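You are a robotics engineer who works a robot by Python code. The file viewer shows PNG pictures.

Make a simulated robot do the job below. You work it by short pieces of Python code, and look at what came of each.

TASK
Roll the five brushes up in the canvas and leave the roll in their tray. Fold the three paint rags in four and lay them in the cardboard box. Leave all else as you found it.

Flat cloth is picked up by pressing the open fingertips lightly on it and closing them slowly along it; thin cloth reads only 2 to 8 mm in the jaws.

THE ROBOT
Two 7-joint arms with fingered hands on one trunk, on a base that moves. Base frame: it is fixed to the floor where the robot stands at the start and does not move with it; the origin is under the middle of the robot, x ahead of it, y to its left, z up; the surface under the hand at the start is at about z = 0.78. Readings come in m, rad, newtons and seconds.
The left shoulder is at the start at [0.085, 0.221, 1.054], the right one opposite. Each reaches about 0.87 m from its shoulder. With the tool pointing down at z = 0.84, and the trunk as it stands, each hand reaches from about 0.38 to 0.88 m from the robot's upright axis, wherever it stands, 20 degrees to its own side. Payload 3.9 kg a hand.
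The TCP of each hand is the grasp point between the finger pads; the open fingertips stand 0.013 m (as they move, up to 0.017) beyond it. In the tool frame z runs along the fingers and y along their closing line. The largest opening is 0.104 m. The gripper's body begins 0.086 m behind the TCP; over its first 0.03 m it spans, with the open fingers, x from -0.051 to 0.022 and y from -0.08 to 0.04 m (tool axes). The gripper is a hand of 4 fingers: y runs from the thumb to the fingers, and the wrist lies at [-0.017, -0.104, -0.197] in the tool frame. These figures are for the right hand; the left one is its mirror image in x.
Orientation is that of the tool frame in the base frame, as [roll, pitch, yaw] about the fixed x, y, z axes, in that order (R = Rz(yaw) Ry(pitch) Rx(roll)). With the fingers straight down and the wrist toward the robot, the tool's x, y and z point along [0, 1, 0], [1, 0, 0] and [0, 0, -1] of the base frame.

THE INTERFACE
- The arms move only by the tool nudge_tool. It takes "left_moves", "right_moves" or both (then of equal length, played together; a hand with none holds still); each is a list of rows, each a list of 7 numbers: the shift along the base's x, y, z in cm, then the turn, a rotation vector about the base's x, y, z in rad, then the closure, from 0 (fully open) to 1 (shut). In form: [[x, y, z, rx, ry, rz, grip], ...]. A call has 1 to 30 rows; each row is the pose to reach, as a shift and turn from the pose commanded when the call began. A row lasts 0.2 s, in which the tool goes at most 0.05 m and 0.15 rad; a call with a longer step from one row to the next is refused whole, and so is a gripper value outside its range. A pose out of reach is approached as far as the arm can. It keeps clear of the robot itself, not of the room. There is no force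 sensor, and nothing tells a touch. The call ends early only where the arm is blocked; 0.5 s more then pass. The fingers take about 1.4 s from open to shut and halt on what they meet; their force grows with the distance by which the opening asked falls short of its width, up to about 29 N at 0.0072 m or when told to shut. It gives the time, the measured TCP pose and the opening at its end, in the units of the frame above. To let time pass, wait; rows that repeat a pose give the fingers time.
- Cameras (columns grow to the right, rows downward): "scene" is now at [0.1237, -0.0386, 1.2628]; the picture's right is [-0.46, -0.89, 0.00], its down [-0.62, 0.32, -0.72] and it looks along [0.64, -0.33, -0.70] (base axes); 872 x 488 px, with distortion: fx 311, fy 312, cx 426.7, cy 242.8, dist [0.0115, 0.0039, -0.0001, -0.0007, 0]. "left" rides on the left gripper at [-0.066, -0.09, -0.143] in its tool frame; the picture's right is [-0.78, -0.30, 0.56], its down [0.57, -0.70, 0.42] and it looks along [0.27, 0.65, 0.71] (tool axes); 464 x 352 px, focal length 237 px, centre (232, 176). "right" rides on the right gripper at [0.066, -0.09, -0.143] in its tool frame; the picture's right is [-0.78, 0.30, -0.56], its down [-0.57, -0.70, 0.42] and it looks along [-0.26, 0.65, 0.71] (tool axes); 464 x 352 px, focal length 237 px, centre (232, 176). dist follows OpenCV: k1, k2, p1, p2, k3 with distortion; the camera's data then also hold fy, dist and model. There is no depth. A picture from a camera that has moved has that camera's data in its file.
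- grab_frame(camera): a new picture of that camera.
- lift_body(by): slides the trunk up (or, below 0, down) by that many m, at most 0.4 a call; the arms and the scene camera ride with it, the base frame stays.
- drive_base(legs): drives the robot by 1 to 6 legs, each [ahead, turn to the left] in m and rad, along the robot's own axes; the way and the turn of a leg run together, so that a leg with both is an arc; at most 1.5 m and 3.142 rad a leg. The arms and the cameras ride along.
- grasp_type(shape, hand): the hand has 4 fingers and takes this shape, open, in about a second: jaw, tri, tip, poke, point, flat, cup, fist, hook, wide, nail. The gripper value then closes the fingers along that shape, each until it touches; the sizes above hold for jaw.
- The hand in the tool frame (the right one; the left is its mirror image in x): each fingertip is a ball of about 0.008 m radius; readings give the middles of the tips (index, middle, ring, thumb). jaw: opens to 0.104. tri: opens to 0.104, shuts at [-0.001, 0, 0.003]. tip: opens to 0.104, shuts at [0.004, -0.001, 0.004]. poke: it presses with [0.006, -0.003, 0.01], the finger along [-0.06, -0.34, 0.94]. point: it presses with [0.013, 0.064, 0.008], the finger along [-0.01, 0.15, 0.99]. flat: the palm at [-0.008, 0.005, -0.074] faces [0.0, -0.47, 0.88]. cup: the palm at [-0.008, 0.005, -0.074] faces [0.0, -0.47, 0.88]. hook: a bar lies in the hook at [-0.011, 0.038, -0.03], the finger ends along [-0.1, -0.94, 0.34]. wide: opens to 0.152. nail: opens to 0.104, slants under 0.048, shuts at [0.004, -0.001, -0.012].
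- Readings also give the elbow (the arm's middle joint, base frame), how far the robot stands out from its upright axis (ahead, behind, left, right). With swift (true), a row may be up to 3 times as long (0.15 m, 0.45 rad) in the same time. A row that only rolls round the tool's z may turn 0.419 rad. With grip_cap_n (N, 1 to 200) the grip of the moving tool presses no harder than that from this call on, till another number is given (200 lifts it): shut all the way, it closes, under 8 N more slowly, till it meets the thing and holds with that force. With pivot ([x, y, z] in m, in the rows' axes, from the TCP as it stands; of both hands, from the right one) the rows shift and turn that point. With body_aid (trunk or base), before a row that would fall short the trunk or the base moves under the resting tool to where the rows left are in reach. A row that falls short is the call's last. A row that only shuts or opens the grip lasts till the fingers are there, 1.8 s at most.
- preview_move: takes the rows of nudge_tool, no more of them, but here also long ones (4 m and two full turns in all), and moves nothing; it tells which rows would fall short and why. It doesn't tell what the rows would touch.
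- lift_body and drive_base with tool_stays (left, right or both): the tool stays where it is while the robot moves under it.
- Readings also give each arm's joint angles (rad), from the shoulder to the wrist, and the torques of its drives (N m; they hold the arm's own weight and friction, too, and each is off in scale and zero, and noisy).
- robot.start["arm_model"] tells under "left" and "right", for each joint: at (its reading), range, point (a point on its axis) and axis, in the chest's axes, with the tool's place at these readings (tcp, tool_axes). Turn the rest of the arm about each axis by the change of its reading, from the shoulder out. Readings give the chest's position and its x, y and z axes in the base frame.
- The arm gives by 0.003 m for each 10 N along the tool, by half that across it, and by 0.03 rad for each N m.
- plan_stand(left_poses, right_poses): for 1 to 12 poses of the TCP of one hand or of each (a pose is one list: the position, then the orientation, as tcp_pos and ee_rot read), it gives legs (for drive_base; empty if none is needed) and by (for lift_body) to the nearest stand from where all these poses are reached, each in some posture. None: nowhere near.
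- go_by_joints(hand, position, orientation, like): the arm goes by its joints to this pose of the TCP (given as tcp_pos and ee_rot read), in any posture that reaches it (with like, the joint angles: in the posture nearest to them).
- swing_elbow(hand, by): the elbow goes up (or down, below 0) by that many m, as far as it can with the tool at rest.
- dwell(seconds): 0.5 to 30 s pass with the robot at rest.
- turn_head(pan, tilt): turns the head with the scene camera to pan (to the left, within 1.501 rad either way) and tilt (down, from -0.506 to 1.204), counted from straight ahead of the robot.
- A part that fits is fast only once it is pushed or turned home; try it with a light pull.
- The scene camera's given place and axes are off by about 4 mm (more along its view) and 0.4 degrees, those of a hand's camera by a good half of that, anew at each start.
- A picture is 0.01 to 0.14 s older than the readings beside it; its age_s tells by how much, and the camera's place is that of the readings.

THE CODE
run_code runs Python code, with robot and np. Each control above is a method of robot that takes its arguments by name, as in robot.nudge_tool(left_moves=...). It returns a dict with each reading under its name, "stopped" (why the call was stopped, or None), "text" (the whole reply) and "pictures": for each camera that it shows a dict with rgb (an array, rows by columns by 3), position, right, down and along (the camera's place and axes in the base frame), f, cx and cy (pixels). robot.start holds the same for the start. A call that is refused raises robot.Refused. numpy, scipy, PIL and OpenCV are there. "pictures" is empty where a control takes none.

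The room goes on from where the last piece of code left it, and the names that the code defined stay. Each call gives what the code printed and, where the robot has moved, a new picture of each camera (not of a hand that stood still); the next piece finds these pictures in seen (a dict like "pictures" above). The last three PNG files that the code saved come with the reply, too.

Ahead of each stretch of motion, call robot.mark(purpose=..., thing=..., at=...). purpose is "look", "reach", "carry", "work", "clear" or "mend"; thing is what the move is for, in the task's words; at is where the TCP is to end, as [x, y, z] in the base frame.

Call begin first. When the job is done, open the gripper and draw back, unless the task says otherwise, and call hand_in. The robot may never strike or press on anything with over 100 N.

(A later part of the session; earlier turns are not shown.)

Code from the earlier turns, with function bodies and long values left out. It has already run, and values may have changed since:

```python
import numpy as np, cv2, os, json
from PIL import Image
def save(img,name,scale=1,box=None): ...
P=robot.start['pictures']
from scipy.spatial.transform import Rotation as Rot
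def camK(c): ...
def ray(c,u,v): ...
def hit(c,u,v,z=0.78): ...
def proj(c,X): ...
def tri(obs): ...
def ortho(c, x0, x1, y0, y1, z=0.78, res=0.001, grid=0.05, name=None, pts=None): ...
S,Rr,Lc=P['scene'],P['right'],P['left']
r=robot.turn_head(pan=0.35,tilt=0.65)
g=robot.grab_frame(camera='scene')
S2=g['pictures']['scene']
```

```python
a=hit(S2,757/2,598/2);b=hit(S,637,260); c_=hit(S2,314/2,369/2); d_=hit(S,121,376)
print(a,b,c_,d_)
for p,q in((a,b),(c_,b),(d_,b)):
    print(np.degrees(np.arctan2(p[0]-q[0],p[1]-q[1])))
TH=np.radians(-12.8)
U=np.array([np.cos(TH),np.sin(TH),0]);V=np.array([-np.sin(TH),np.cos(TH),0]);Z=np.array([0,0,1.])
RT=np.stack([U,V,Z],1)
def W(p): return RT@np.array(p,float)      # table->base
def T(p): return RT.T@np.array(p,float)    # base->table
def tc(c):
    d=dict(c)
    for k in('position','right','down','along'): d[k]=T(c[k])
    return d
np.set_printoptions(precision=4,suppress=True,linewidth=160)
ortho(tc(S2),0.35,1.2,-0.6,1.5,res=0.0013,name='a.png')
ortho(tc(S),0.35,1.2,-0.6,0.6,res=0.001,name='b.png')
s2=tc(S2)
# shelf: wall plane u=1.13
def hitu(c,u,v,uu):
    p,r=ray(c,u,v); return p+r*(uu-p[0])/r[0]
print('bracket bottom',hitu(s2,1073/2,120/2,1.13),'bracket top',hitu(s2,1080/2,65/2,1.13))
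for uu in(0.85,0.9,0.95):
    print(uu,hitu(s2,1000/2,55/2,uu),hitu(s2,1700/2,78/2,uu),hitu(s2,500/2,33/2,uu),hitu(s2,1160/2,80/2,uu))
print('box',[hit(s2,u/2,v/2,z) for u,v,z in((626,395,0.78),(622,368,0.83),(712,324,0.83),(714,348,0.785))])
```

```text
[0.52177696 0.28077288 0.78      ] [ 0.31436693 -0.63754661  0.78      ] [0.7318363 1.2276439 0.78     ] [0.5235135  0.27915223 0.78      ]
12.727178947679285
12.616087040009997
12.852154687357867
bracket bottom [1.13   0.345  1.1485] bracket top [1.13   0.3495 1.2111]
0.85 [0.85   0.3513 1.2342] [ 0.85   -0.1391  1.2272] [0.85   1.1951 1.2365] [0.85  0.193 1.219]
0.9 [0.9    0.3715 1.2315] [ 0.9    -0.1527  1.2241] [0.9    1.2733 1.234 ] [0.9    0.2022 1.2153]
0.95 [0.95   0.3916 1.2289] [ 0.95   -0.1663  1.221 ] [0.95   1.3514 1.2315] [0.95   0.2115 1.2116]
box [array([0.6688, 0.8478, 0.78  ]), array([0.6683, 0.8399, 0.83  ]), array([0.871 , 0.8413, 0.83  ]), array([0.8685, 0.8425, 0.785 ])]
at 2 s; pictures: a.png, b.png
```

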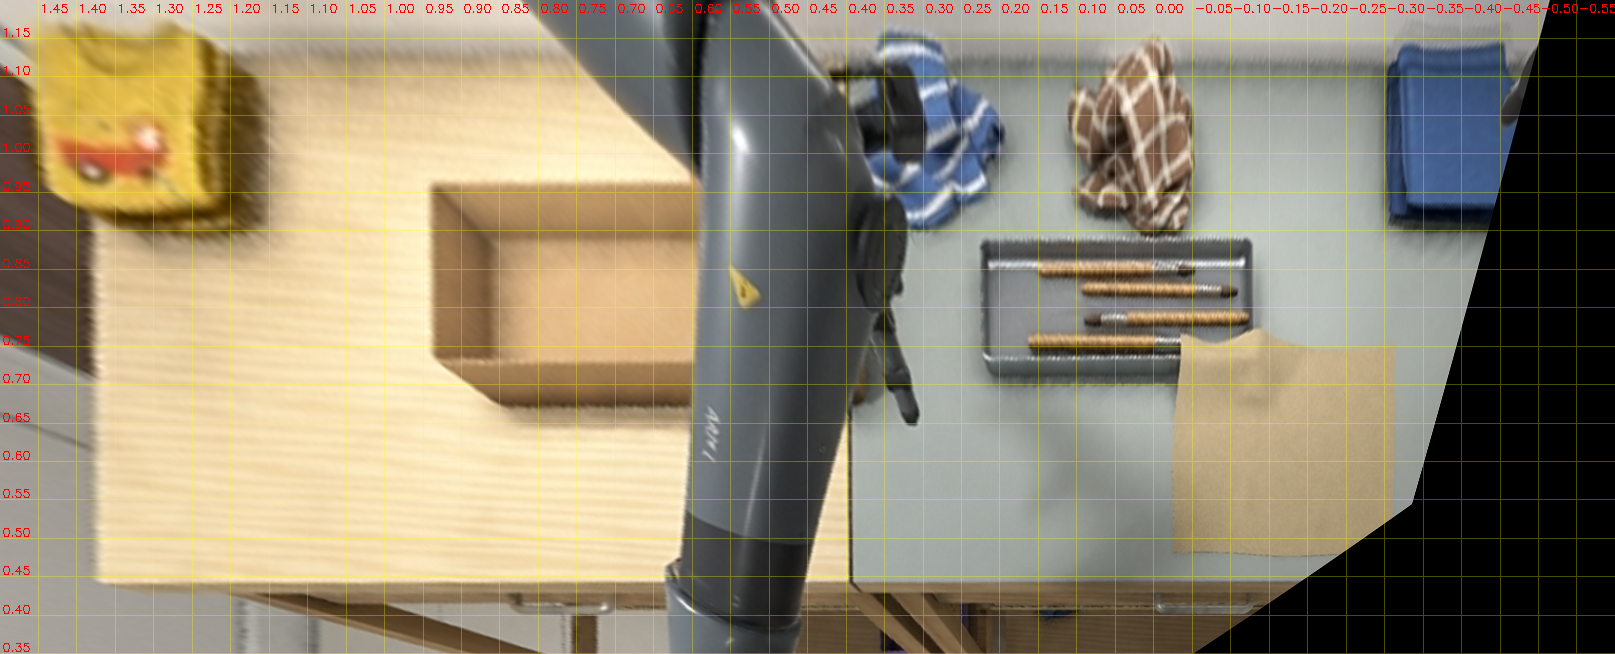

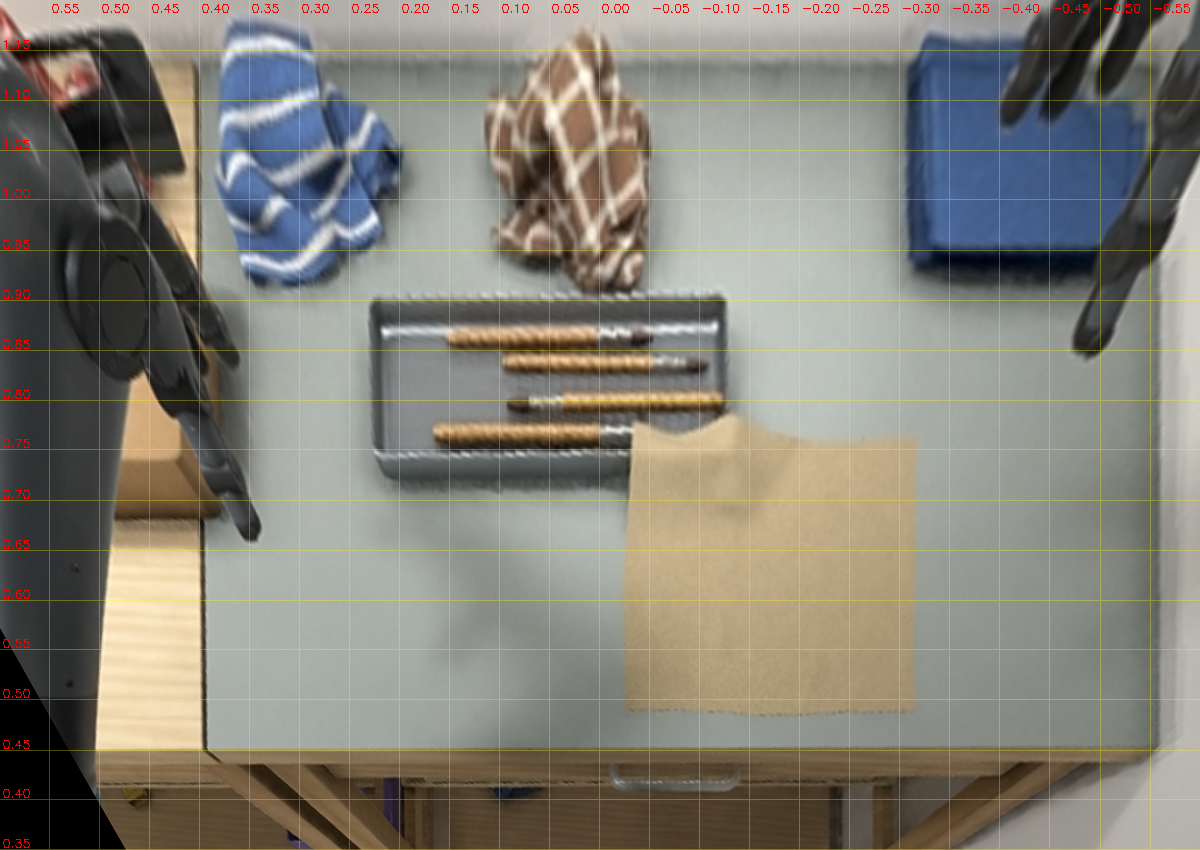

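```python
from scipy.optimize import least_squares
AM=robot.start['arm_model']
last=r
def fk(side,q):
    m=AM[side];R=np.eye(3);t=np.zeros(3);pts=[]
    for i in range(7):
        p=np.array(m['point'][i]);a=np.array(m['axis'][i]);a=a/np.linalg.norm(a)
        pts.append(R@p+t)
        Ri=Rot.from_rotvec(a*(q[i]-m['at'][i])).as_matrix()
        t=t+R@(p-Ri@p);R=R@Ri
    return R@np.array(m['tcp'])+t,R@np.array(m['tool_axes']).T,pts
R0=np.array([[0,1,0],[1,0,0],[0,0,-1.]]).T
def ori(yaw=0,pitch=0,roll=0):
    # table frame; degrees. pitch>0: fingers point ahead; roll>0: fingers point to the left; yaw>0: to the left
    return (Rot.from_euler('z',yaw,degrees=True)*Rot.from_euler('x',roll,degrees=True)*Rot.from_euler('y',-pitch,degrees=True)).as_matrix()@R0
def ik(side,p,R,q0=None):
    m=AM[side];rg=np.array(m['range']);q0=np.array(q0 if q0 is not None else [0.6,0.7,-0.3,1.6,0.6,-1.2,0.7])
    def f(q):
        pp,RR,_=fk(side,q)
        return np.r_[(pp-p)*10,Rot.from_matrix(RR@R.T).as_rotvec()*2,(q-q0)*0.01]
    s=least_squares(f,np.clip(q0,rg[:,0]+.06,rg[:,1]-.06),bounds=(rg[:,0]+.05,rg[:,1]-.05))
    return s.x,np.linalg.norm(s.fun[:3])/10,np.linalg.norm(s.fun[3:6])/2
for ru,dz in((0.0,0.1),(0.06,0.1),(0.06,0.18),(0.1,0.2),(0.1,0.28)):
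    print('stand',ru,dz)
    for (u,v,z,pi) in((0.85,0.03,0.795,0),(0.46,-0.08,0.793,0),(0.46,-0.08,0.793,40),(0.58,-0.08,0.8,-50),(0.66,-0.08,0.8,-50),(0.58,-0.08,0.8,35)):
        q,e,er=ik('right',np.array([u-ru,v-0.02,z-1.047-dz]),ori(0,pi))
        el=fk('right',q)[2][3]+[ru,0.02,1.047+dz]
        print('  ',u,v,pi,'err %.3f %.2f'%(e,er),q.round(2),el.round(2))
def pose6(p,R): return list(W(p))+list(Rot.from_matrix(RT@R).as_euler('xyz'))
print(robot.plan_stand(right_poses=[pose6([0.85,0.03,0.795],ori()),pose6([0.46,-0.25,0.795],ori()),pose6([0.6,-0.25,0.8],ori(0,-50))],left_poses=[pose6([0.46,-0.05,0.795],ori()),pose6([0.6,-0.05,0.8],ori(0,-50))]))
print(robot.plan_stand(right_poses=[pose6([1.08,0.03,0.795],ori())]))
```

```text
stand 0.0 0.1
   0.85 0.03 0 err 0.044 0.15 [ 1.43  0.02 -2.1   0.36  1.54 -0.49  1.05] [ 0.36 -0.11  1.08]
   0.46 -0.08 0 err 0.000 0.00 [ 0.15  0.62 -0.82  2.22 -0.02 -1.46  1.02] [ 0.13 -0.35  0.91]
   0.46 -0.08 40 err 0.000 0.00 [ 0.01  0.8  -1.07  2.04 -1.07 -1.08  1.73] [ 0.09 -0.39  0.93]
   0.58 -0.08 -50 err 0.000 0.00 [ 0.94  0.25 -0.59  1.    0.84 -1.86  0.6 ] [ 0.33 -0.22  1.  ]
   0.66 -0.08 -50 err 0.016 0.09 [ 1.36  0.19 -1.3   0.36  1.57 -1.47  0.42] [ 0.37 -0.15  1.1 ]
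   0.58 -0.08 35 err 0.000 0.00 [ 0.12  0.52 -0.79  1.82 -0.76 -0.86  1.37] [ 0.13 -0.33  0.89]
stand 0.06 0.1
   0.85 0.03 0 err 0.007 0.03 [ 1.43  0.   -1.95  0.36  1.52 -0.64  0.95] [ 0.41 -0.11  1.08]
   0.46 -0.08 0 err 0.000 0.00 [ 0.01  0.68 -0.9   2.37 -0.15 -1.49  1.07] [ 0.15 -0.37  0.91]
   0.46 -0.08 40 err 0.000 0.00 [-0.04  0.89 -1.2   2.13 -1.17 -1.2   1.8 ] [ 0.13 -0.41  0.94]
   0.58 -0.08 -50 err 0.000 0.00 [ 0.74  0.37 -0.61  1.42  0.89 -1.96  0.78] [ 0.36 -0.26  0.96]
   0.66 -0.08 -50 err 0.000 0.00 [ 1.03  0.2  -0.59  0.8   0.83 -1.8   0.53] [ 0.41 -0.19  1.02]
   0.58 -0.08 35 err 0.000 0.00 [ 0.02  0.63 -0.87  1.97 -0.84 -0.94  1.45] [ 0.15 -0.35  0.9 ]
stand 0.06 0.18
   0.85 0.03 0 err 0.025 0.08 [ 1.33 -0.04 -2.25  0.36  1.54 -0.45  1.18] [ 0.4  -0.11  1.13]
   0.46 -0.08 0 err 0.000 0.00 [-0.08  0.63 -0.92  2.16 -0.27 -1.26  1.1 ] [ 0.12 -0.35  0.98]
   0.46 -0.08 40 err 0.000 0.00 [ 0.07  0.83 -1.34  1.86 -1.22 -1.23  2.03] [ 0.16 -0.4   1.01]
   0.58 -0.08 -50 err 0.000 0.00 [ 0.69  0.3  -0.66  1.22  0.8  -1.78  0.68] [ 0.35 -0.25  1.03]
   0.66 -0.08 -50 err 0.001 0.01 [ 1.21  0.14 -1.25  0.37  1.46 -1.43  0.43] [ 0.42 -0.15  1.13]
   0.58 -0.08 35 err 0.000 0.00 [ 0.11  0.66 -1.03  1.72 -0.99 -0.92  1.78] [ 0.18 -0.36  0.99]
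stand 0.1 0.2
   0.85 0.03 0 err 0.007 0.02 [ 1.29 -0.06 -2.22  0.36  1.5  -0.49  1.18] [ 0.44 -0.11  1.14]
   0.46 -0.08 0 err 0.000 0.00 [-0.19  0.65 -0.96  2.17 -0.39 -1.2   1.15] [ 0.13 -0.36  1.  ]
   0.46 -0.08 40 err 0.000 0.00 [ 0.06  0.83 -1.45  1.82 -1.28 -1.31  2.1 ] [ 0.19 -0.4   1.03]
   0.58 -0.08 -50 err 0.000 0.00 [ 0.57  0.35 -0.7   1.39  0.78 -1.78  0.75] [ 0.36 -0.27  1.03]
   0.66 -0.08 -50 err 0.000 0.00 [ 0.85  0.18 -0.65  0.84  0.78 -1.65  0.54] [ 0.42 -0.2   1.08]
   0.58 -0.08 35 err 0.000 0.00 [ 0.1   0.72 -1.14  1.74 -1.06 -1.    1.89] [ 0.21 -0.37  1.01]
stand 0.1 0.28
   0.85 0.03 0 err 0.037 0.09 [ 1.16 -0.09 -2.52  0.34  1.37 -0.31  1.55] [ 0.42 -0.12  1.18]
   0.46 -0.08 0 err 0.000 0.00 [-0.22  0.56 -0.95  1.89 -0.49 -0.99  1.22] [ 0.12 -0.34  1.07]
   0.46 -0.08 40 err 0.000 0.00 [ 0.16  0.69 -1.58  1.49 -1.26 -1.35  2.31] [ 0.22 -0.36  1.09]
   0.58 -0.08 -50 err 0.000 0.00 [ 0.57  0.24 -0.74  1.1   0.71 -1.57  0.64] [ 0.35 -0.24  1.1 ]
   0.66 -0.08 -50 err 0.005 0.03 [ 1.07  0.1  -1.42  0.37  1.54 -1.23  0.45] [ 0.43 -0.15  1.19]
   0.58 -0.08 35 err 0.000 0.00 [ 0.24  0.64 -1.33  1.43 -1.11 -1.03  2.18] [ 0.25 -0.35  1.09]
{'stopped': None, 'text': 'legs: [[0.0, -0.244], [0.3092, 0.0], [0.0, 0.244]]\nby: 0.2', 'legs': [[0.0, -0.244], [0.3092, 0.0], [0.0, 0.244]], 'by': 0.2, 'pictures': {}}
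{'stopped': None, 'text': 'legs: [[0.3, 0.0], [0.0, 0.524]]\nby: 0.0', 'legs': [[0.3, 0.0], [0.0, 0.524]], 'by': 0.0, 'pictures': {}}
at 2 s; pictures: scene
```

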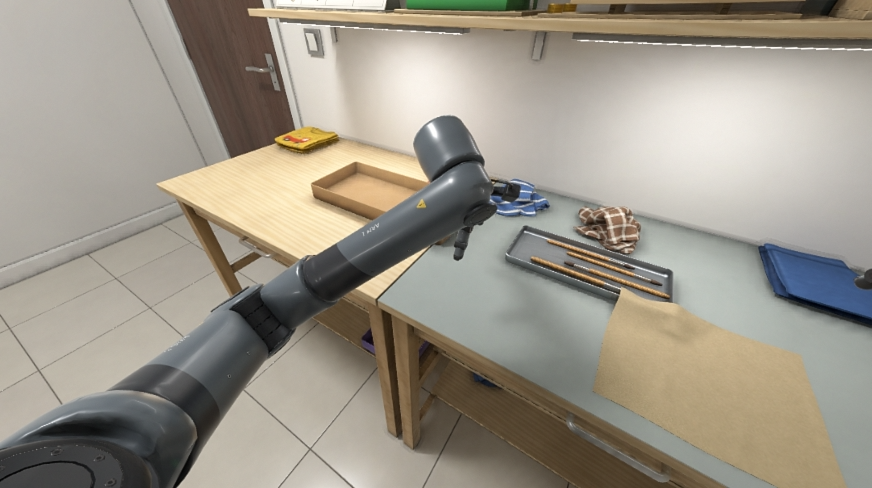

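```python
robot.mark(purpose="look",thing="canvas and floor in front of the table",at=[0.49,-0.358,1.025])
last=robot.turn_head(pan=-0.2,tilt=1.15)
S3=robot.grab_frame(camera='scene')['pictures']['scene']
print(S3['position'])
save(S3['rgb'],'a.png',2)
ortho(tc(S3),-0.2,0.9,-0.8,0.7,z=0.0,res=0.0015,grid=0.1,name='b.png')
```

```text
[ 0.1092 -0.0121  1.2353]
at 3 s; pictures: scene, a.png, b.png
```

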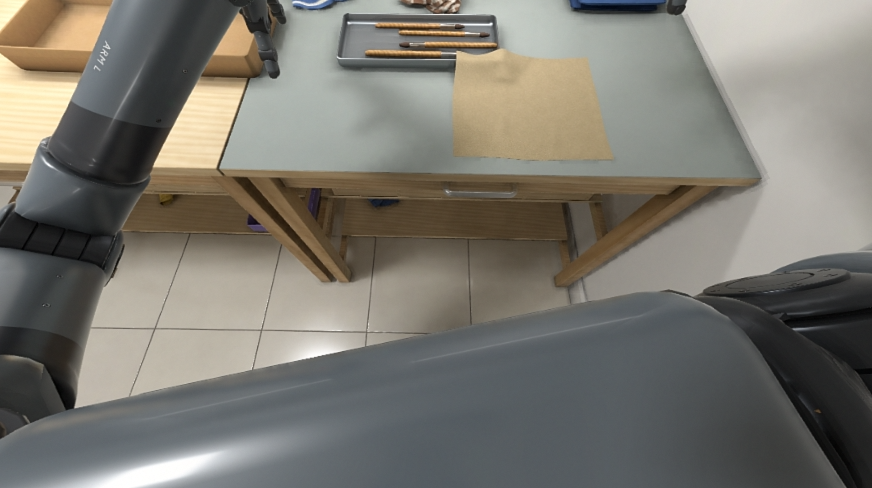

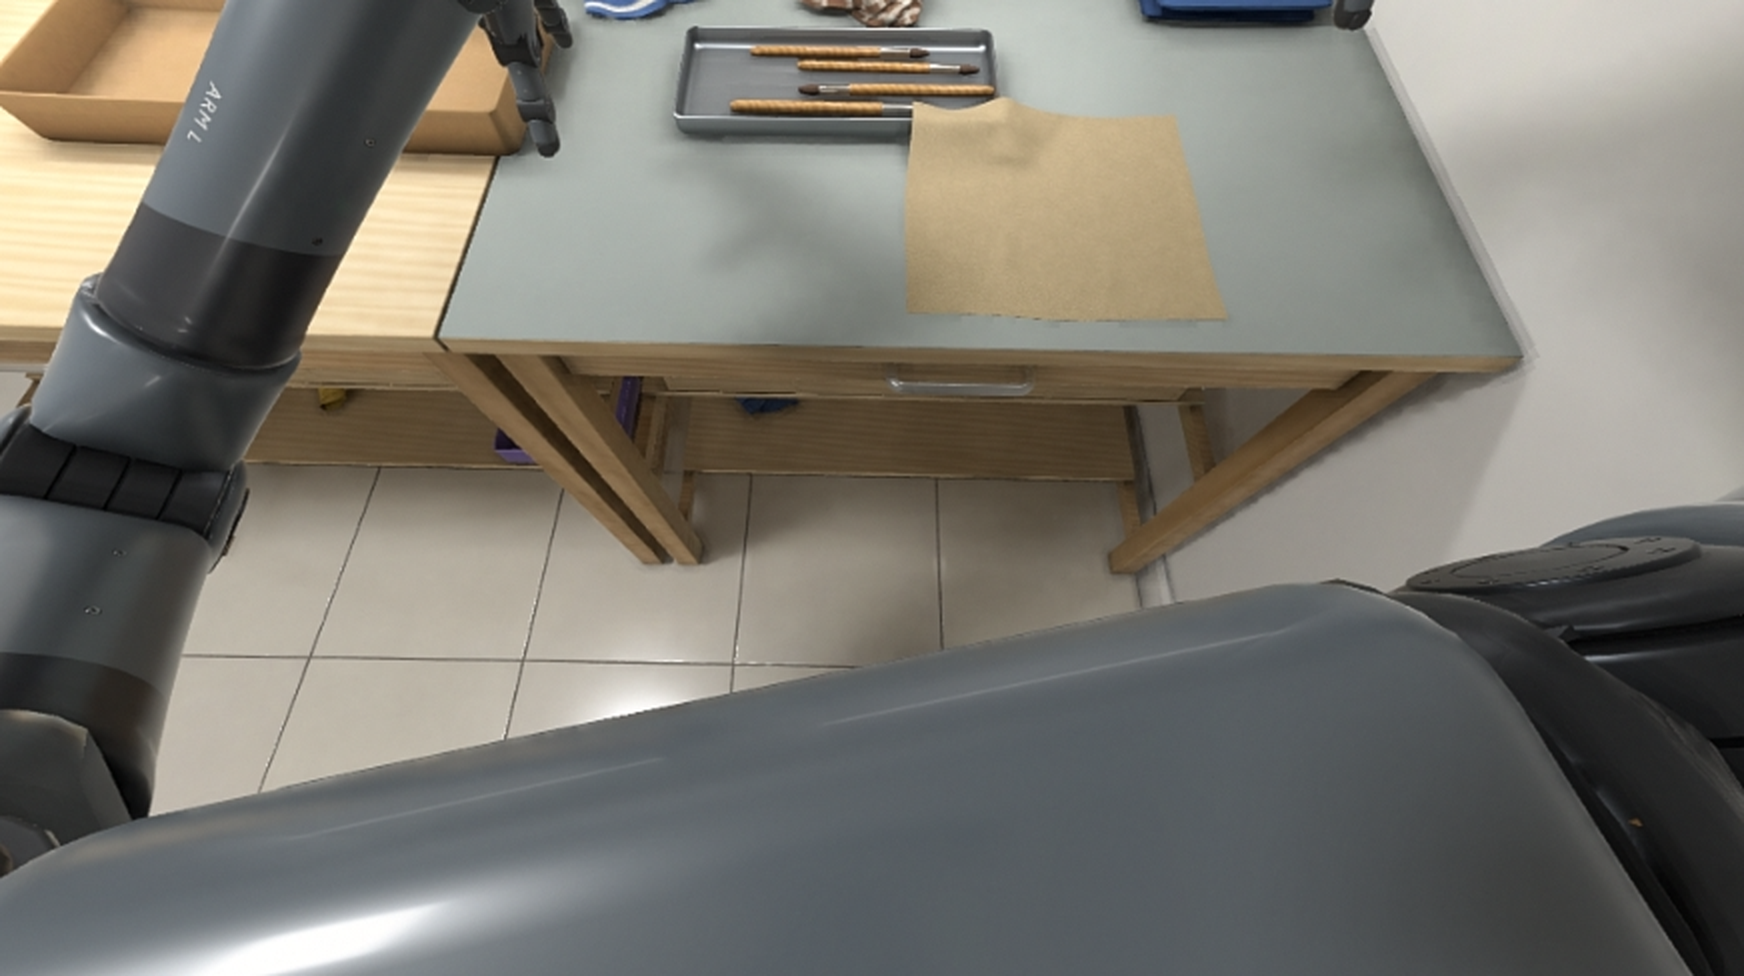

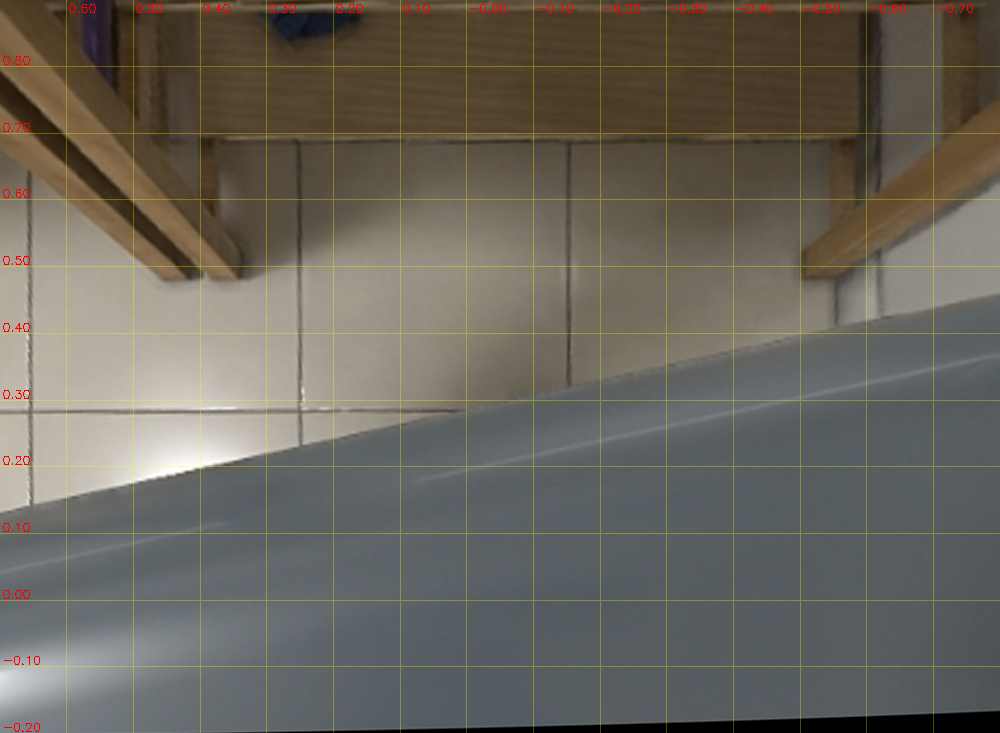

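```python
from scipy.spatial.transform import Slerp
CMD={}
def meas(side,r=None):
    r=r or last
    return T(r[side+'_tcp_pos']),RT.T@Rot.from_euler('xyz',r[side+'_ee_rot']).as_matrix()
def sync(side=None):
    for s in([side] if side else['left','right']):
        p,R=meas(s);g=CMD[s][2] if s in CMD else 0.
        CMD[s]=[p,R,g]
sync()
def tips(side,r=None):
    r=r or last;p,R=meas(side,r)
    return np.array(r[side+'_fingertips'])@R.T+p
def angs(R):
    e=Rot.from_matrix(R@R0.T).as_euler('ZXY',degrees=True);return np.array([e[0],-e[2],e[1]])
def rep(r=None,sides=('left','right'),tp=False):
    r=r or last
    if r.get('stopped'): print('STOPPED:',r['stopped'])
    for s in sides:
        p,R=meas(s,r)
        print(s,'tcp',p,'err mm',((p-CMD[s][0])*1000).round(1),'ypr',angs(R).round(1),'w',r[s+'_width'],'elbow',T(r[s+'_elbow']).round(2))
        if tp: print('   tips',tips(s,r).round(4).tolist(),'\n   q',r[s+'_joint angles'],'tau',r[s+'_joint torques'])
def base(r=None):
    r=r or last;b=r['robot x, y, heading']
    return np.r_[T([b[0],b[1],0])[:2],b[2]-TH]
def G(w): return float(np.clip(1-w/0.104,0,1))
def K(p=None,R=None,g=None,n=None): return dict(p=p,R=R,g=g,n=n)
def fill(side,ks):
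    p,R,g=CMD[side];out=[]
    for k in ks:
        p=np.array(k['p'],float) if k['p'] is not None else p
        R=k['R'] if k['R'] is not None else R
        g=k['g'] if k['g'] is not None else g
        out.append((p,R,g,k['n']))
    return out
def plan(left=None,right=None,step=0.035,astep=0.12):
    F={s:fill(s,ks) for s,ks in(('left',left),('right',right)) if ks}
    nk=len(next(iter(F.values())));assert all(len(f)==nk for f in F.values())
    path={s:[] for s in F};prev={s:tuple(CMD[s]) for s in F}
    for i in range(nk):
        n=1;fixed=0
        for s in F:
            p,R,g,m=F[s][i];d=np.linalg.norm(p-prev[s][0]);a=Rot.from_matrix(R@prev[s][1].T).magnitude()
            if m: n=max(n,m,int(np.ceil(d/0.049)),int(np.ceil(a/0.147)))
            else: n=max(n,int(np.ceil(d/step)),int(np.ceil(a/astep)))
        for s in F:
            p,R,g,m=F[s][i];p0,R0_,g0=prev[s];rv=Rot.from_matrix(R@R0_.T).as_rotvec()
            for j in range(1,n+1):
                t=j/n;path[s].append((p0+(p-p0)*t,Rot.from_rotvec(rv*t).as_matrix()@R0_,g0+(g-g0)*t))
            prev[s]=(p,R,g)
    return path
def rows(side,pth):
    p0,R0_,_=CMD[side]
    return [[float(x) for x in np.r_[W(p-p0)*100,W(Rot.from_matrix(R@R0_.T).as_rotvec()),np.clip(g,0,1)]] for p,R,g in pth]
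def pv(left=None,right=None,**kw):
    path=plan(left,right,**kw)
    o=robot.preview_move(**{s+'_moves':rows(s,p[:30]) for s,p in path.items()});print(o['text']);return o
def play(path,quiet=False,tp=False,**opt):
    global last
    n=len(next(iter(path.values())))
    for i in range(0,n,30):
        last=robot.nudge_tool(**{s+'_moves':rows(s,p[i:i+30]) for s,p in path.items()},**opt)
        for s,p in path.items(): CMD[s]=list(p[i:i+30][-1])
        if last['stopped']:
            print(last['text']);raise RuntimeError('stopped: '+str(last['stopped']))
    if not quiet: rep(sides=list(path),tp=tp)
    return last
def mv(left=None,right=None,step=0.035,astep=0.12,quiet=False,tp=False,**opt):
    return play(plan(left,right,step,astep),quiet,tp,**opt)
def mark(pu,th,at): robot.mark(purpose=pu,thing=th,at=[float(x) for x in W(at)])
def cam(n='scene'): return tc(robot.grab_frame(camera=n)['pictures'][n])

mark('reach','canvas',[0.585,-0.275,0.86])
last=robot.lift_body(by=0.16,tool_stays='both')
sync();rep(tp=True);print(last['stands out'],last['chest position'],base())
# hover poses as they will be after the drive, given in the robot's present frame
def rel2t(p,R):
    b=base();Rz=Rot.from_euler('z',b[2]).as_matrix()
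    return Rz@np.array(p)+[b[0],b[1],0],Rz@R
pl,Rl=rel2t([0.45,-0.09,0.89],ori());pr,Rr_=rel2t([0.45,-0.295,0.89],ori())
o=pv([K(pl,Rl,G(0.07))],[K(pr,Rr_,G(0.07))]);print(o.keys())
```

```text
left tcp [0.5674 0.25   0.9261] err mm [0. 0. 0.] ypr [12.8  0.  -0.1] w 0.1039 elbow [0.17 0.41 1.02]
   tips [[0.6282, 0.2514, 0.9235], [0.6241, 0.2737, 0.9213], [0.6172, 0.2981, 0.926], [0.5087, 0.2366, 0.9257]] 
   q [0.593, 0.628, -0.696, 1.887, 0.375, -1.452, 0.923] tau [13.28, 3.61, 8.93, 5.58, -1.04, 0.48, 0.27]
right tcp [ 0.5562 -0.2411  1.0248] err mm [0. 0. 0.] ypr [12.8  0.   0. ] w 0.1036 elbow [ 0.18 -0.46  1.09]
   tips [[0.6117, -0.2169, 1.022], [0.6174, -0.2384, 1.0214], [0.6222, -0.2626, 1.0247], [0.4974, -0.2537, 1.0241]] 
   q [-0.098, 1.159, 0.199, 2.332, 0.96, -1.382, 0.599] tau [8.59, 10.13, 9.01, 4.47, -1.18, 0.54, -0.1]
[0.687, 0.235, 0.434, 0.57] [-0.0001, -0.0, 1.2046] [-0.0039  0.0005  0.2244]
every row is in reach
left fingertips at the last pose, as now bent (base frame): [[0.506, -0.1, 0.887], [0.507, -0.077, 0.886], [0.507, -0.053, 0.89], [0.387, -0.088, 0.889]]
right fingertips at the last pose, as now bent (base frame): [[0.506, -0.281, 0.888], [0.507, -0.304, 0.887], [0.507, -0.328, 0.891], [0.387, -0.293, 0.89]]
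dict_keys(['stopped', 'text', 'every row is in reach', 'left fingertips at the last pose, as now bent (base frame)', 'right fingertips at the last pose, as now bent (base frame)', 'pictures'])
at 6 s; pictures: scene
```

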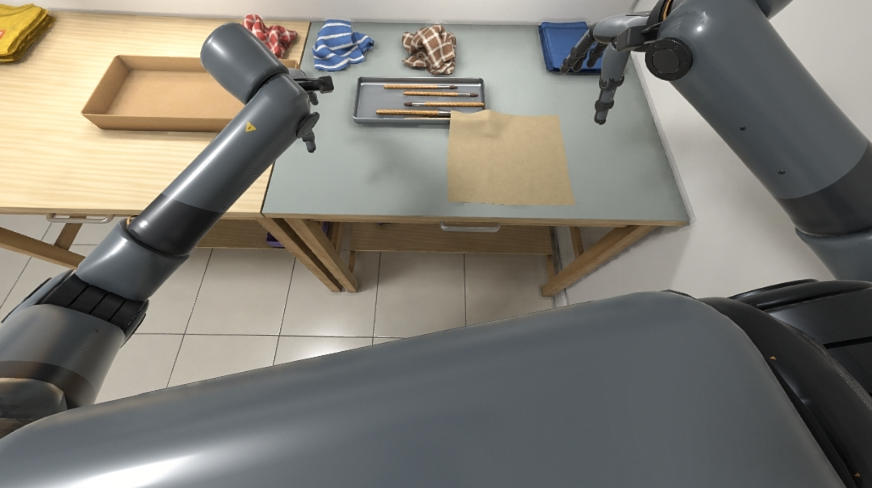

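```python
S4=cam()
last=robot.swing_elbow(hand='right',by=-0.11)
rep(sides=['right'],tp=True);print(last['stands out'])
if T(last['right_elbow'])[1]>-0.44:
    mv([K(pl,Rl,G(0.07))],[K(pr,Rr_,G(0.07))],tp=True);print(last['stands out'])
```

```text
right tcp [ 0.5579 -0.2393  1.0267] err mm [1.6 1.8 1.9] ypr [12.8  0.1  0.2] w 0.1036 elbow [ 0.21 -0.36  0.98]
   tips [[0.6133, -0.2151, 1.024], [0.619, -0.2365, 1.0234], [0.6239, -0.2607, 1.0266], [0.499, -0.2519, 1.0259]] 
   q [0.108, 0.627, 0.227, 2.311, 0.648, -1.752, 0.293] tau [9.75, 8.15, 5.3, 6.8, -1.02, 0.62, -0.13]
[0.688, 0.235, 0.435, 0.471]
left tcp [0.4574 0.0138 0.8911] err mm [2.6 0.8 1.1] ypr [12.8  0.  -0.1] w 0.0672 elbow [0.18 0.29 0.97]
   tips [[0.5011, 0.0122, 0.8867], [0.4974, 0.0345, 0.8872], [0.4923, 0.0554, 0.8916], [0.4163, 0.0043, 0.8884]] 
   q [0.576, 0.218, -1.147, 1.937, -0.017, -1.759, 1.311] tau [8.98, -2.43, 6.75, 6.26, -1.14, 0.4, 0.23]
right tcp [ 0.4996 -0.186   0.8911] err mm [-0.8  0.9  1.1] ypr [12.8 -0.  -0.1] w 0.0712 elbow [ 0.1  -0.34  0.95]
   tips [[0.5393, -0.1665, 0.8875], [0.5445, -0.1868, 0.8869], [0.5488, -0.2083, 0.8909], [0.4579, -0.1951, 0.8876]] 
   q [-0.246, 0.482, -0.084, 2.379, 0.281, -1.41, 0.34] tau [6.25, 3.4, 4.84, 10.88, -1.05, 0.62, -0.12]
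[0.521, 0.235, 0.308, 0.424]
at 9 s; pictures: scene, right, left
```

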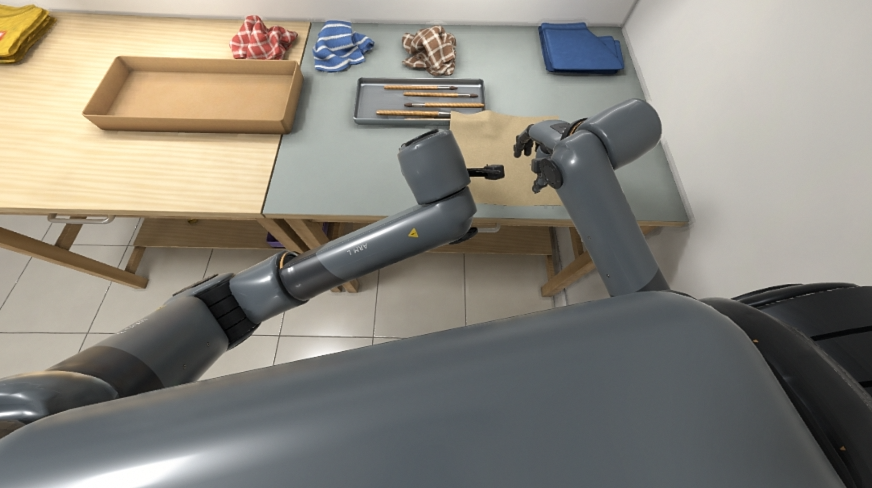

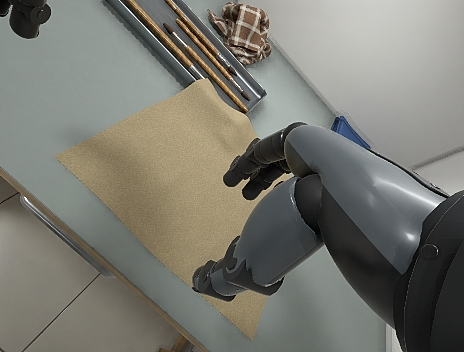

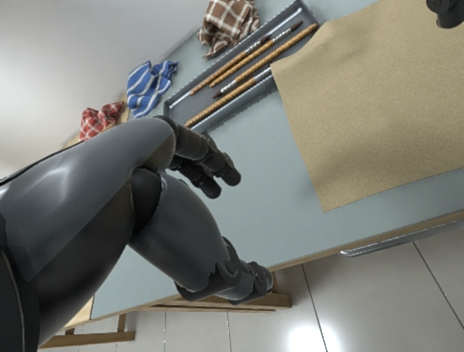

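```python
S5=cam();R5=cam('right');L5=cam('left')
mark('reach','canvas',[0.58,-0.27,0.89])
last=robot.drive_base(legs=[[0.09,0],[0.045,-0.224]])
sync();rep(tp=True);print(last['stands out'],last['chest position'],base())
last=robot.turn_head(pan=0.0,tilt=0.95)
S6=cam();R6=cam('right');L6=cam('left')
ortho(S6,0.4,1.15,-0.6,0.6,name='a.png')
im=np.hstack([ortho(L6,0.4,1.0,-0.4,0.3),ortho(R6,0.4,1.0,-0.4,0.3)]);save(im,'b.png')
```

```text
left tcp [ 0.5818 -0.0629  0.8926] err mm [0. 0. 0.] ypr [ 0.   0.  -0.1] w 0.0687 elbow [0.38 0.27 0.97]
   tips [[0.6252, -0.0742, 0.8892], [0.6254, -0.0514, 0.8887], [0.625, -0.0299, 0.8931], [0.5375, -0.063, 0.8897]] 
   q [0.574, 0.218, -1.145, 1.939, -0.017, -1.759, 1.309] tau [9.16, -2.59, 6.42, 6.41, -1.22, 0.4, 0.16]
right tcp [ 0.5791 -0.2666  0.8899] err mm [0. 0. 0.] ypr [-0.1 -0.   0. ] w 0.0712 elbow [ 0.16 -0.33  0.95]
   tips [[0.6221, -0.2564, 0.8863], [0.6226, -0.2774, 0.8857], [0.622, -0.2993, 0.8897], [0.5364, -0.2662, 0.8864]] 
   q [-0.248, 0.482, -0.084, 2.379, 0.281, -1.41, 0.34] tau [6.2, 3.04, 4.12, 10.71, -1.2, 0.71, -0.08]
[0.521, 0.242, 0.308, 0.425] [0.1353, -0.0064, 1.2068] [ 0.1309  0.0269 -0.0056]
at 13 s; pictures: scene, right, left, a.png, b.png
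```

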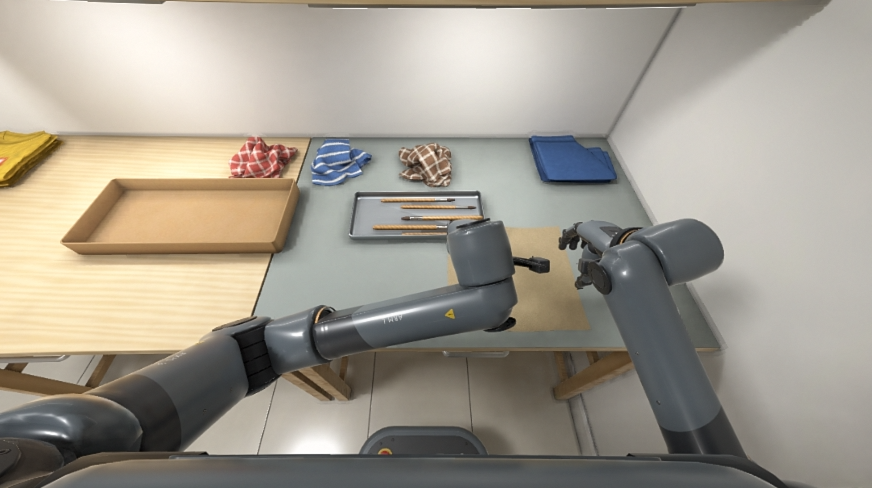

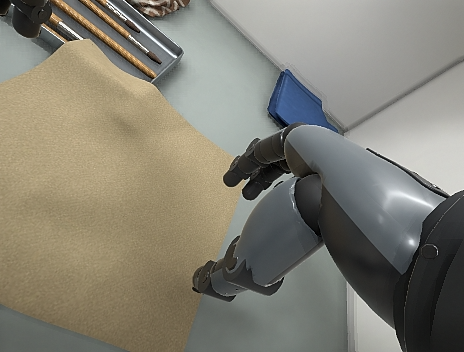

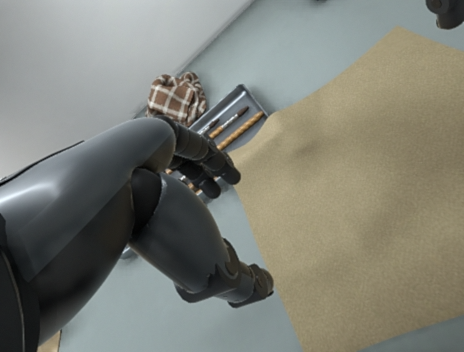

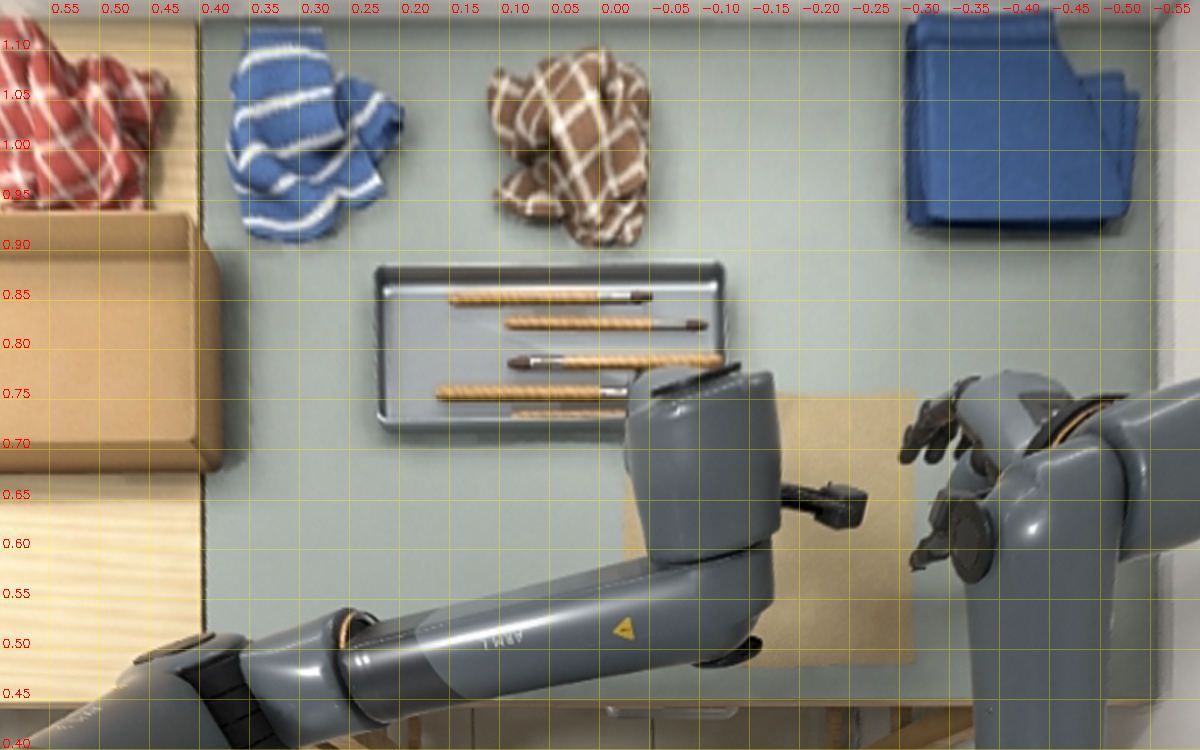

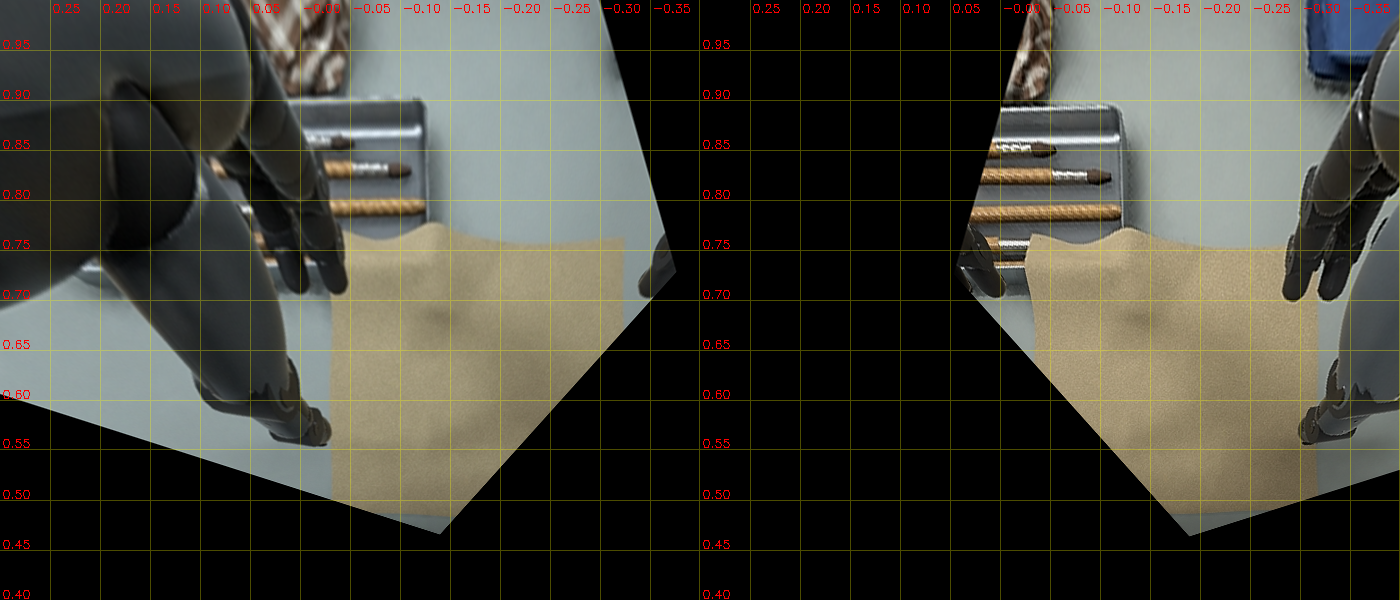

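```python
VIEWS={'S':('scene',tc(S)),'S2':('scene',tc(S2)),'S3':('scene',tc(S3)),'S4':('scene',S4),'S5':('scene',S5),'S6':('scene',S6),
       'R':('right',tc(Rr)),'R5':('right',R5),'R6':('right',R6),'L':('left',tc(Lc)),'L5':('left',L5),'L6':('left',L6)}
PTS={'cNL':(0.486,-0.028,0.781),'cNR':(0.487,-0.316,0.781),'cFR':(0.758,-0.317,0.781),'cFL':(0.758,-0.030,0.79),
 'b1e':(0.843,0.147,0.787),'b1f':(0.843,0.0,0.787),'b2e':(0.817,0.092,0.787),'b2f':(0.817,-0.053,0.787),'b3f':(0.78,0.035,0.788),'b3t':(0.78,0.085,0.788),
 'b4e':(0.748,0.16,0.789),'b4f':(0.748,0.0,0.789),'tc':(0.445,0.392,0.78)}
def patch(c,X,h=0.025,res=0.0005): return ortho(c,X[0]-h,X[0]+h,X[1]-h,X[1]+h,z=X[2],res=res,grid=0)
rowsim=[]
for pn,X in PTS.items():
    ims=[]
    for vn,(cn,c) in VIEWS.items():
        im=patch(c,X).copy();cv2.drawMarker(im,(50,50),(255,0,0),0,8);cv2.putText(im,pn+' '+vn,(1,10),0,0.35,(255,255,0),1);ims.append(im)
    rowsim.append(np.hstack(ims))
save(np.vstack(rowsim),'a.png')
print('base front',hit(S6,423,427,0.25),hit(S6,423,427,0.35),hit(S6,362,452,0.3),hit(S6,486,452,0.3))
```

```text
base front [0.3608 0.0365 0.25  ] [0.3518 0.0355 0.35  ] [0.294  0.2154 0.3   ] [ 0.2932 -0.1502  0.3   ]
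at 13 s; pictures: a.png
```

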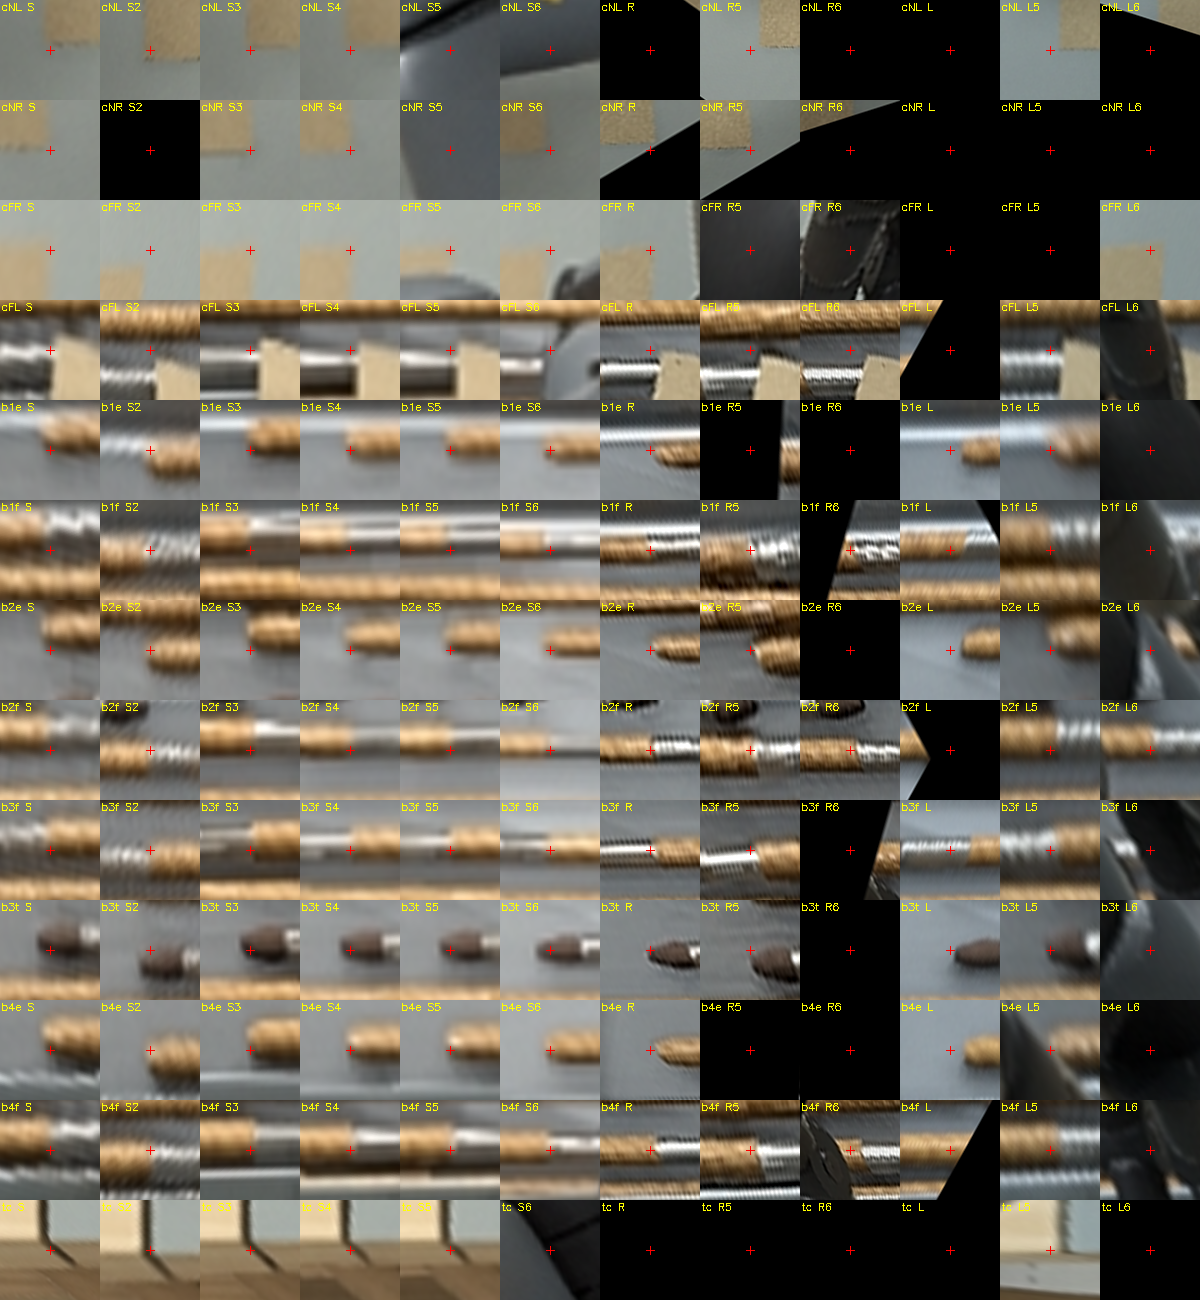

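```python
OBSP={'cNL':dict(S=(46,44),S2=(45,60),S3=(47,48),S4=(45,47),R5=(60,47),L5=(59,50)),
'cNR':dict(S=(49,49),S3=(52,52),S4=(51,52),S6=(47,52),R=(55,44),R5=(48,48)),
'cFR':dict(S=(50,50),S2=(43,65),S3=(52,50),S4=(51,51),S6=(48,54),R=(52,48),L6=(64,45)),
'cFL':dict(S=(57,38),S2=(57,62),S3=(61,40),S4=(59,44),R=(62,54),R5=(61,54),R6=(64,55),L5=(64,41)),
'b1f':dict(S=(47,29),S2=(46,55),S3=(49,34),S4=(46,37),S6=(43,43),R=(50,49),R5=(53,54),R6=(58,54),L=(66,44),L5=(54,35)),
'b2f':dict(S=(49,32),S2=(48,57),S3=(53,33),S4=(52,38),S6=(48,42),R=(54,50),R5=(57,54),R6=(58,52),L5=(57,35),L6=(53,40)),
'b3f':dict(S=(48,35),S2=(47,58),S3=(52,38),S4=(51,41),S6=(50,45),R=(55,52),R5=(59,58),L=(70,49),L5=(59,37)),
'b4f':dict(S=(50,37),S2=(50,60),S3=(54,39),S4=(52,42),S6=(50,45),R=(58,51),R5=(59,53),R6=(61,55),L5=(59,41)),
'b1e':dict(S=(43,33),S2=(47,60),S3=(49,37),S4=(48,43),S6=(45,47),R=(58,55),L=(64,51)),
'b4e':dict(S=(42,40),S2=(47,63),S3=(49,41),S4=(49,43),S6=(48,46),R=(58,52),L=(65,52)),
'tc':dict(S=(45,40),S2=(47,54),S3=(46,43),S4=(46,42),L5=(64,41))}
OBS=[]
for pn,d in OBSP.items():
    X=np.array(PTS[pn])
    for vn,(a,b) in d.items():
        OBS.append((pn,vn,proj(VIEWS[vn][1],X+[(50-b)*.0005,(50-a)*.0005,0])[0]))
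def corr(c,e):
    _,_,R,p=camK(c);d=dict(c)
    R2=Rot.from_rotvec(e[3:6]).as_matrix().T@R
    d['position']=p+R.T@e[:3];d['right'],d['down'],d['along']=R2
    if len(e)>6:
        d['f']=c['f']*(1+e[6]);d['fy']=c.get('fy',c['f'])*(1+e[6])
    return d
pn_=list(OBSP);vn_=list(VIEWS);cn_=['scene','right','left']
def unpack(x):
    E={c:x[7*i:7*i+7] for i,c in enumerate(cn_)};o=21
    Dv={v:x[o+6*i:o+6*i+6] for i,v in enumerate(vn_)};o+=6*len(vn_)
    X={p:x[o+3*i:o+3*i+3] for i,p in enumerate(pn_)}
    return E,Dv,X
def res(x):
    E,Dv,X=unpack(x);out=[]
    C={v:corr(corr(VIEWS[v][1],E[VIEWS[v][0]]),Dv[v]) for v in vn_}
    for p,v,uv in OBS: out+=list((proj(C[v],X[p])[0]-uv)/0.6)
    for c in cn_:
        s=1 if c=='scene' else 0.6
        out+=list(E[c]/np.array([.003*s,.003*s,.005*s,.005*s,.005*s,.005*s,0.004]))
    for v in vn_: out+=list(Dv[v]/np.array([.0006]*3+[.0015]*3))
    zt=np.mean([X[p][2] for p in('cNL','cNR','cFR')])
    out+=[(X[p][2]-zt)/.0005 for p in('cNL','cNR','cFR')]+[(X['tc'][2]+.001-zt)/.001]
    return np.array(out)
x0=np.r_[np.zeros(21+6*len(vn_)),np.concatenate([PTS[p] for p in pn_])]
s=least_squares(res,x0,loss='soft_l1',x_scale=0.003)
E,Dv,X=unpack(s.x)
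print(np.sqrt(np.mean(s.fun[:2*len(OBS)]**2))*0.6)
for c in cn_: print(c,E[c])
cov=np.linalg.inv(s.jac.T@s.jac);sd=unpack(np.sqrt(np.diag(cov)))[2]
for p in pn_: print(p,X[p],sd[p])
```

```text
0.2540530855173532
scene [ 0.0029  0.0001  0.0015 -0.002   0.0027 -0.0043  0.0011]
right [ 0.0009  0.0002 -0.005  -0.0003  0.0008 -0.0005 -0.0019]
left [-0.0001  0.0008  0.0021 -0.0021 -0.0009  0.0003 -0.0008]
cNL [ 0.4866 -0.0306  0.7785] [0.002  0.0014 0.0028]
cNR [ 0.4871 -0.321   0.7785] [0.002  0.0019 0.0028]
cFR [ 0.7596 -0.3217  0.7786] [0.0031 0.0021 0.0028]
cFL [ 0.7508 -0.037   0.7956] [0.0029 0.0016 0.0028]
b1f [ 0.8396 -0.0018  0.7906] [0.003  0.0017 0.0027]
b2f [ 0.8134 -0.0558  0.7911] [0.0032 0.0017 0.0029]
b3f [0.7747 0.0307 0.7923] [0.0027 0.0017 0.0027]
b4f [ 0.7432 -0.0045  0.7931] [0.0028 0.0016 0.0027]
b1e [0.8374 0.1431 0.7899] [0.0034 0.0019 0.003 ]
b4e [0.7432 0.1555 0.7917] [0.0029 0.0018 0.0029]
tc [0.4477 0.389  0.777 ] [0.0023 0.0028 0.0029]
at 13 s; pictures: none, as the robot has not moved
```

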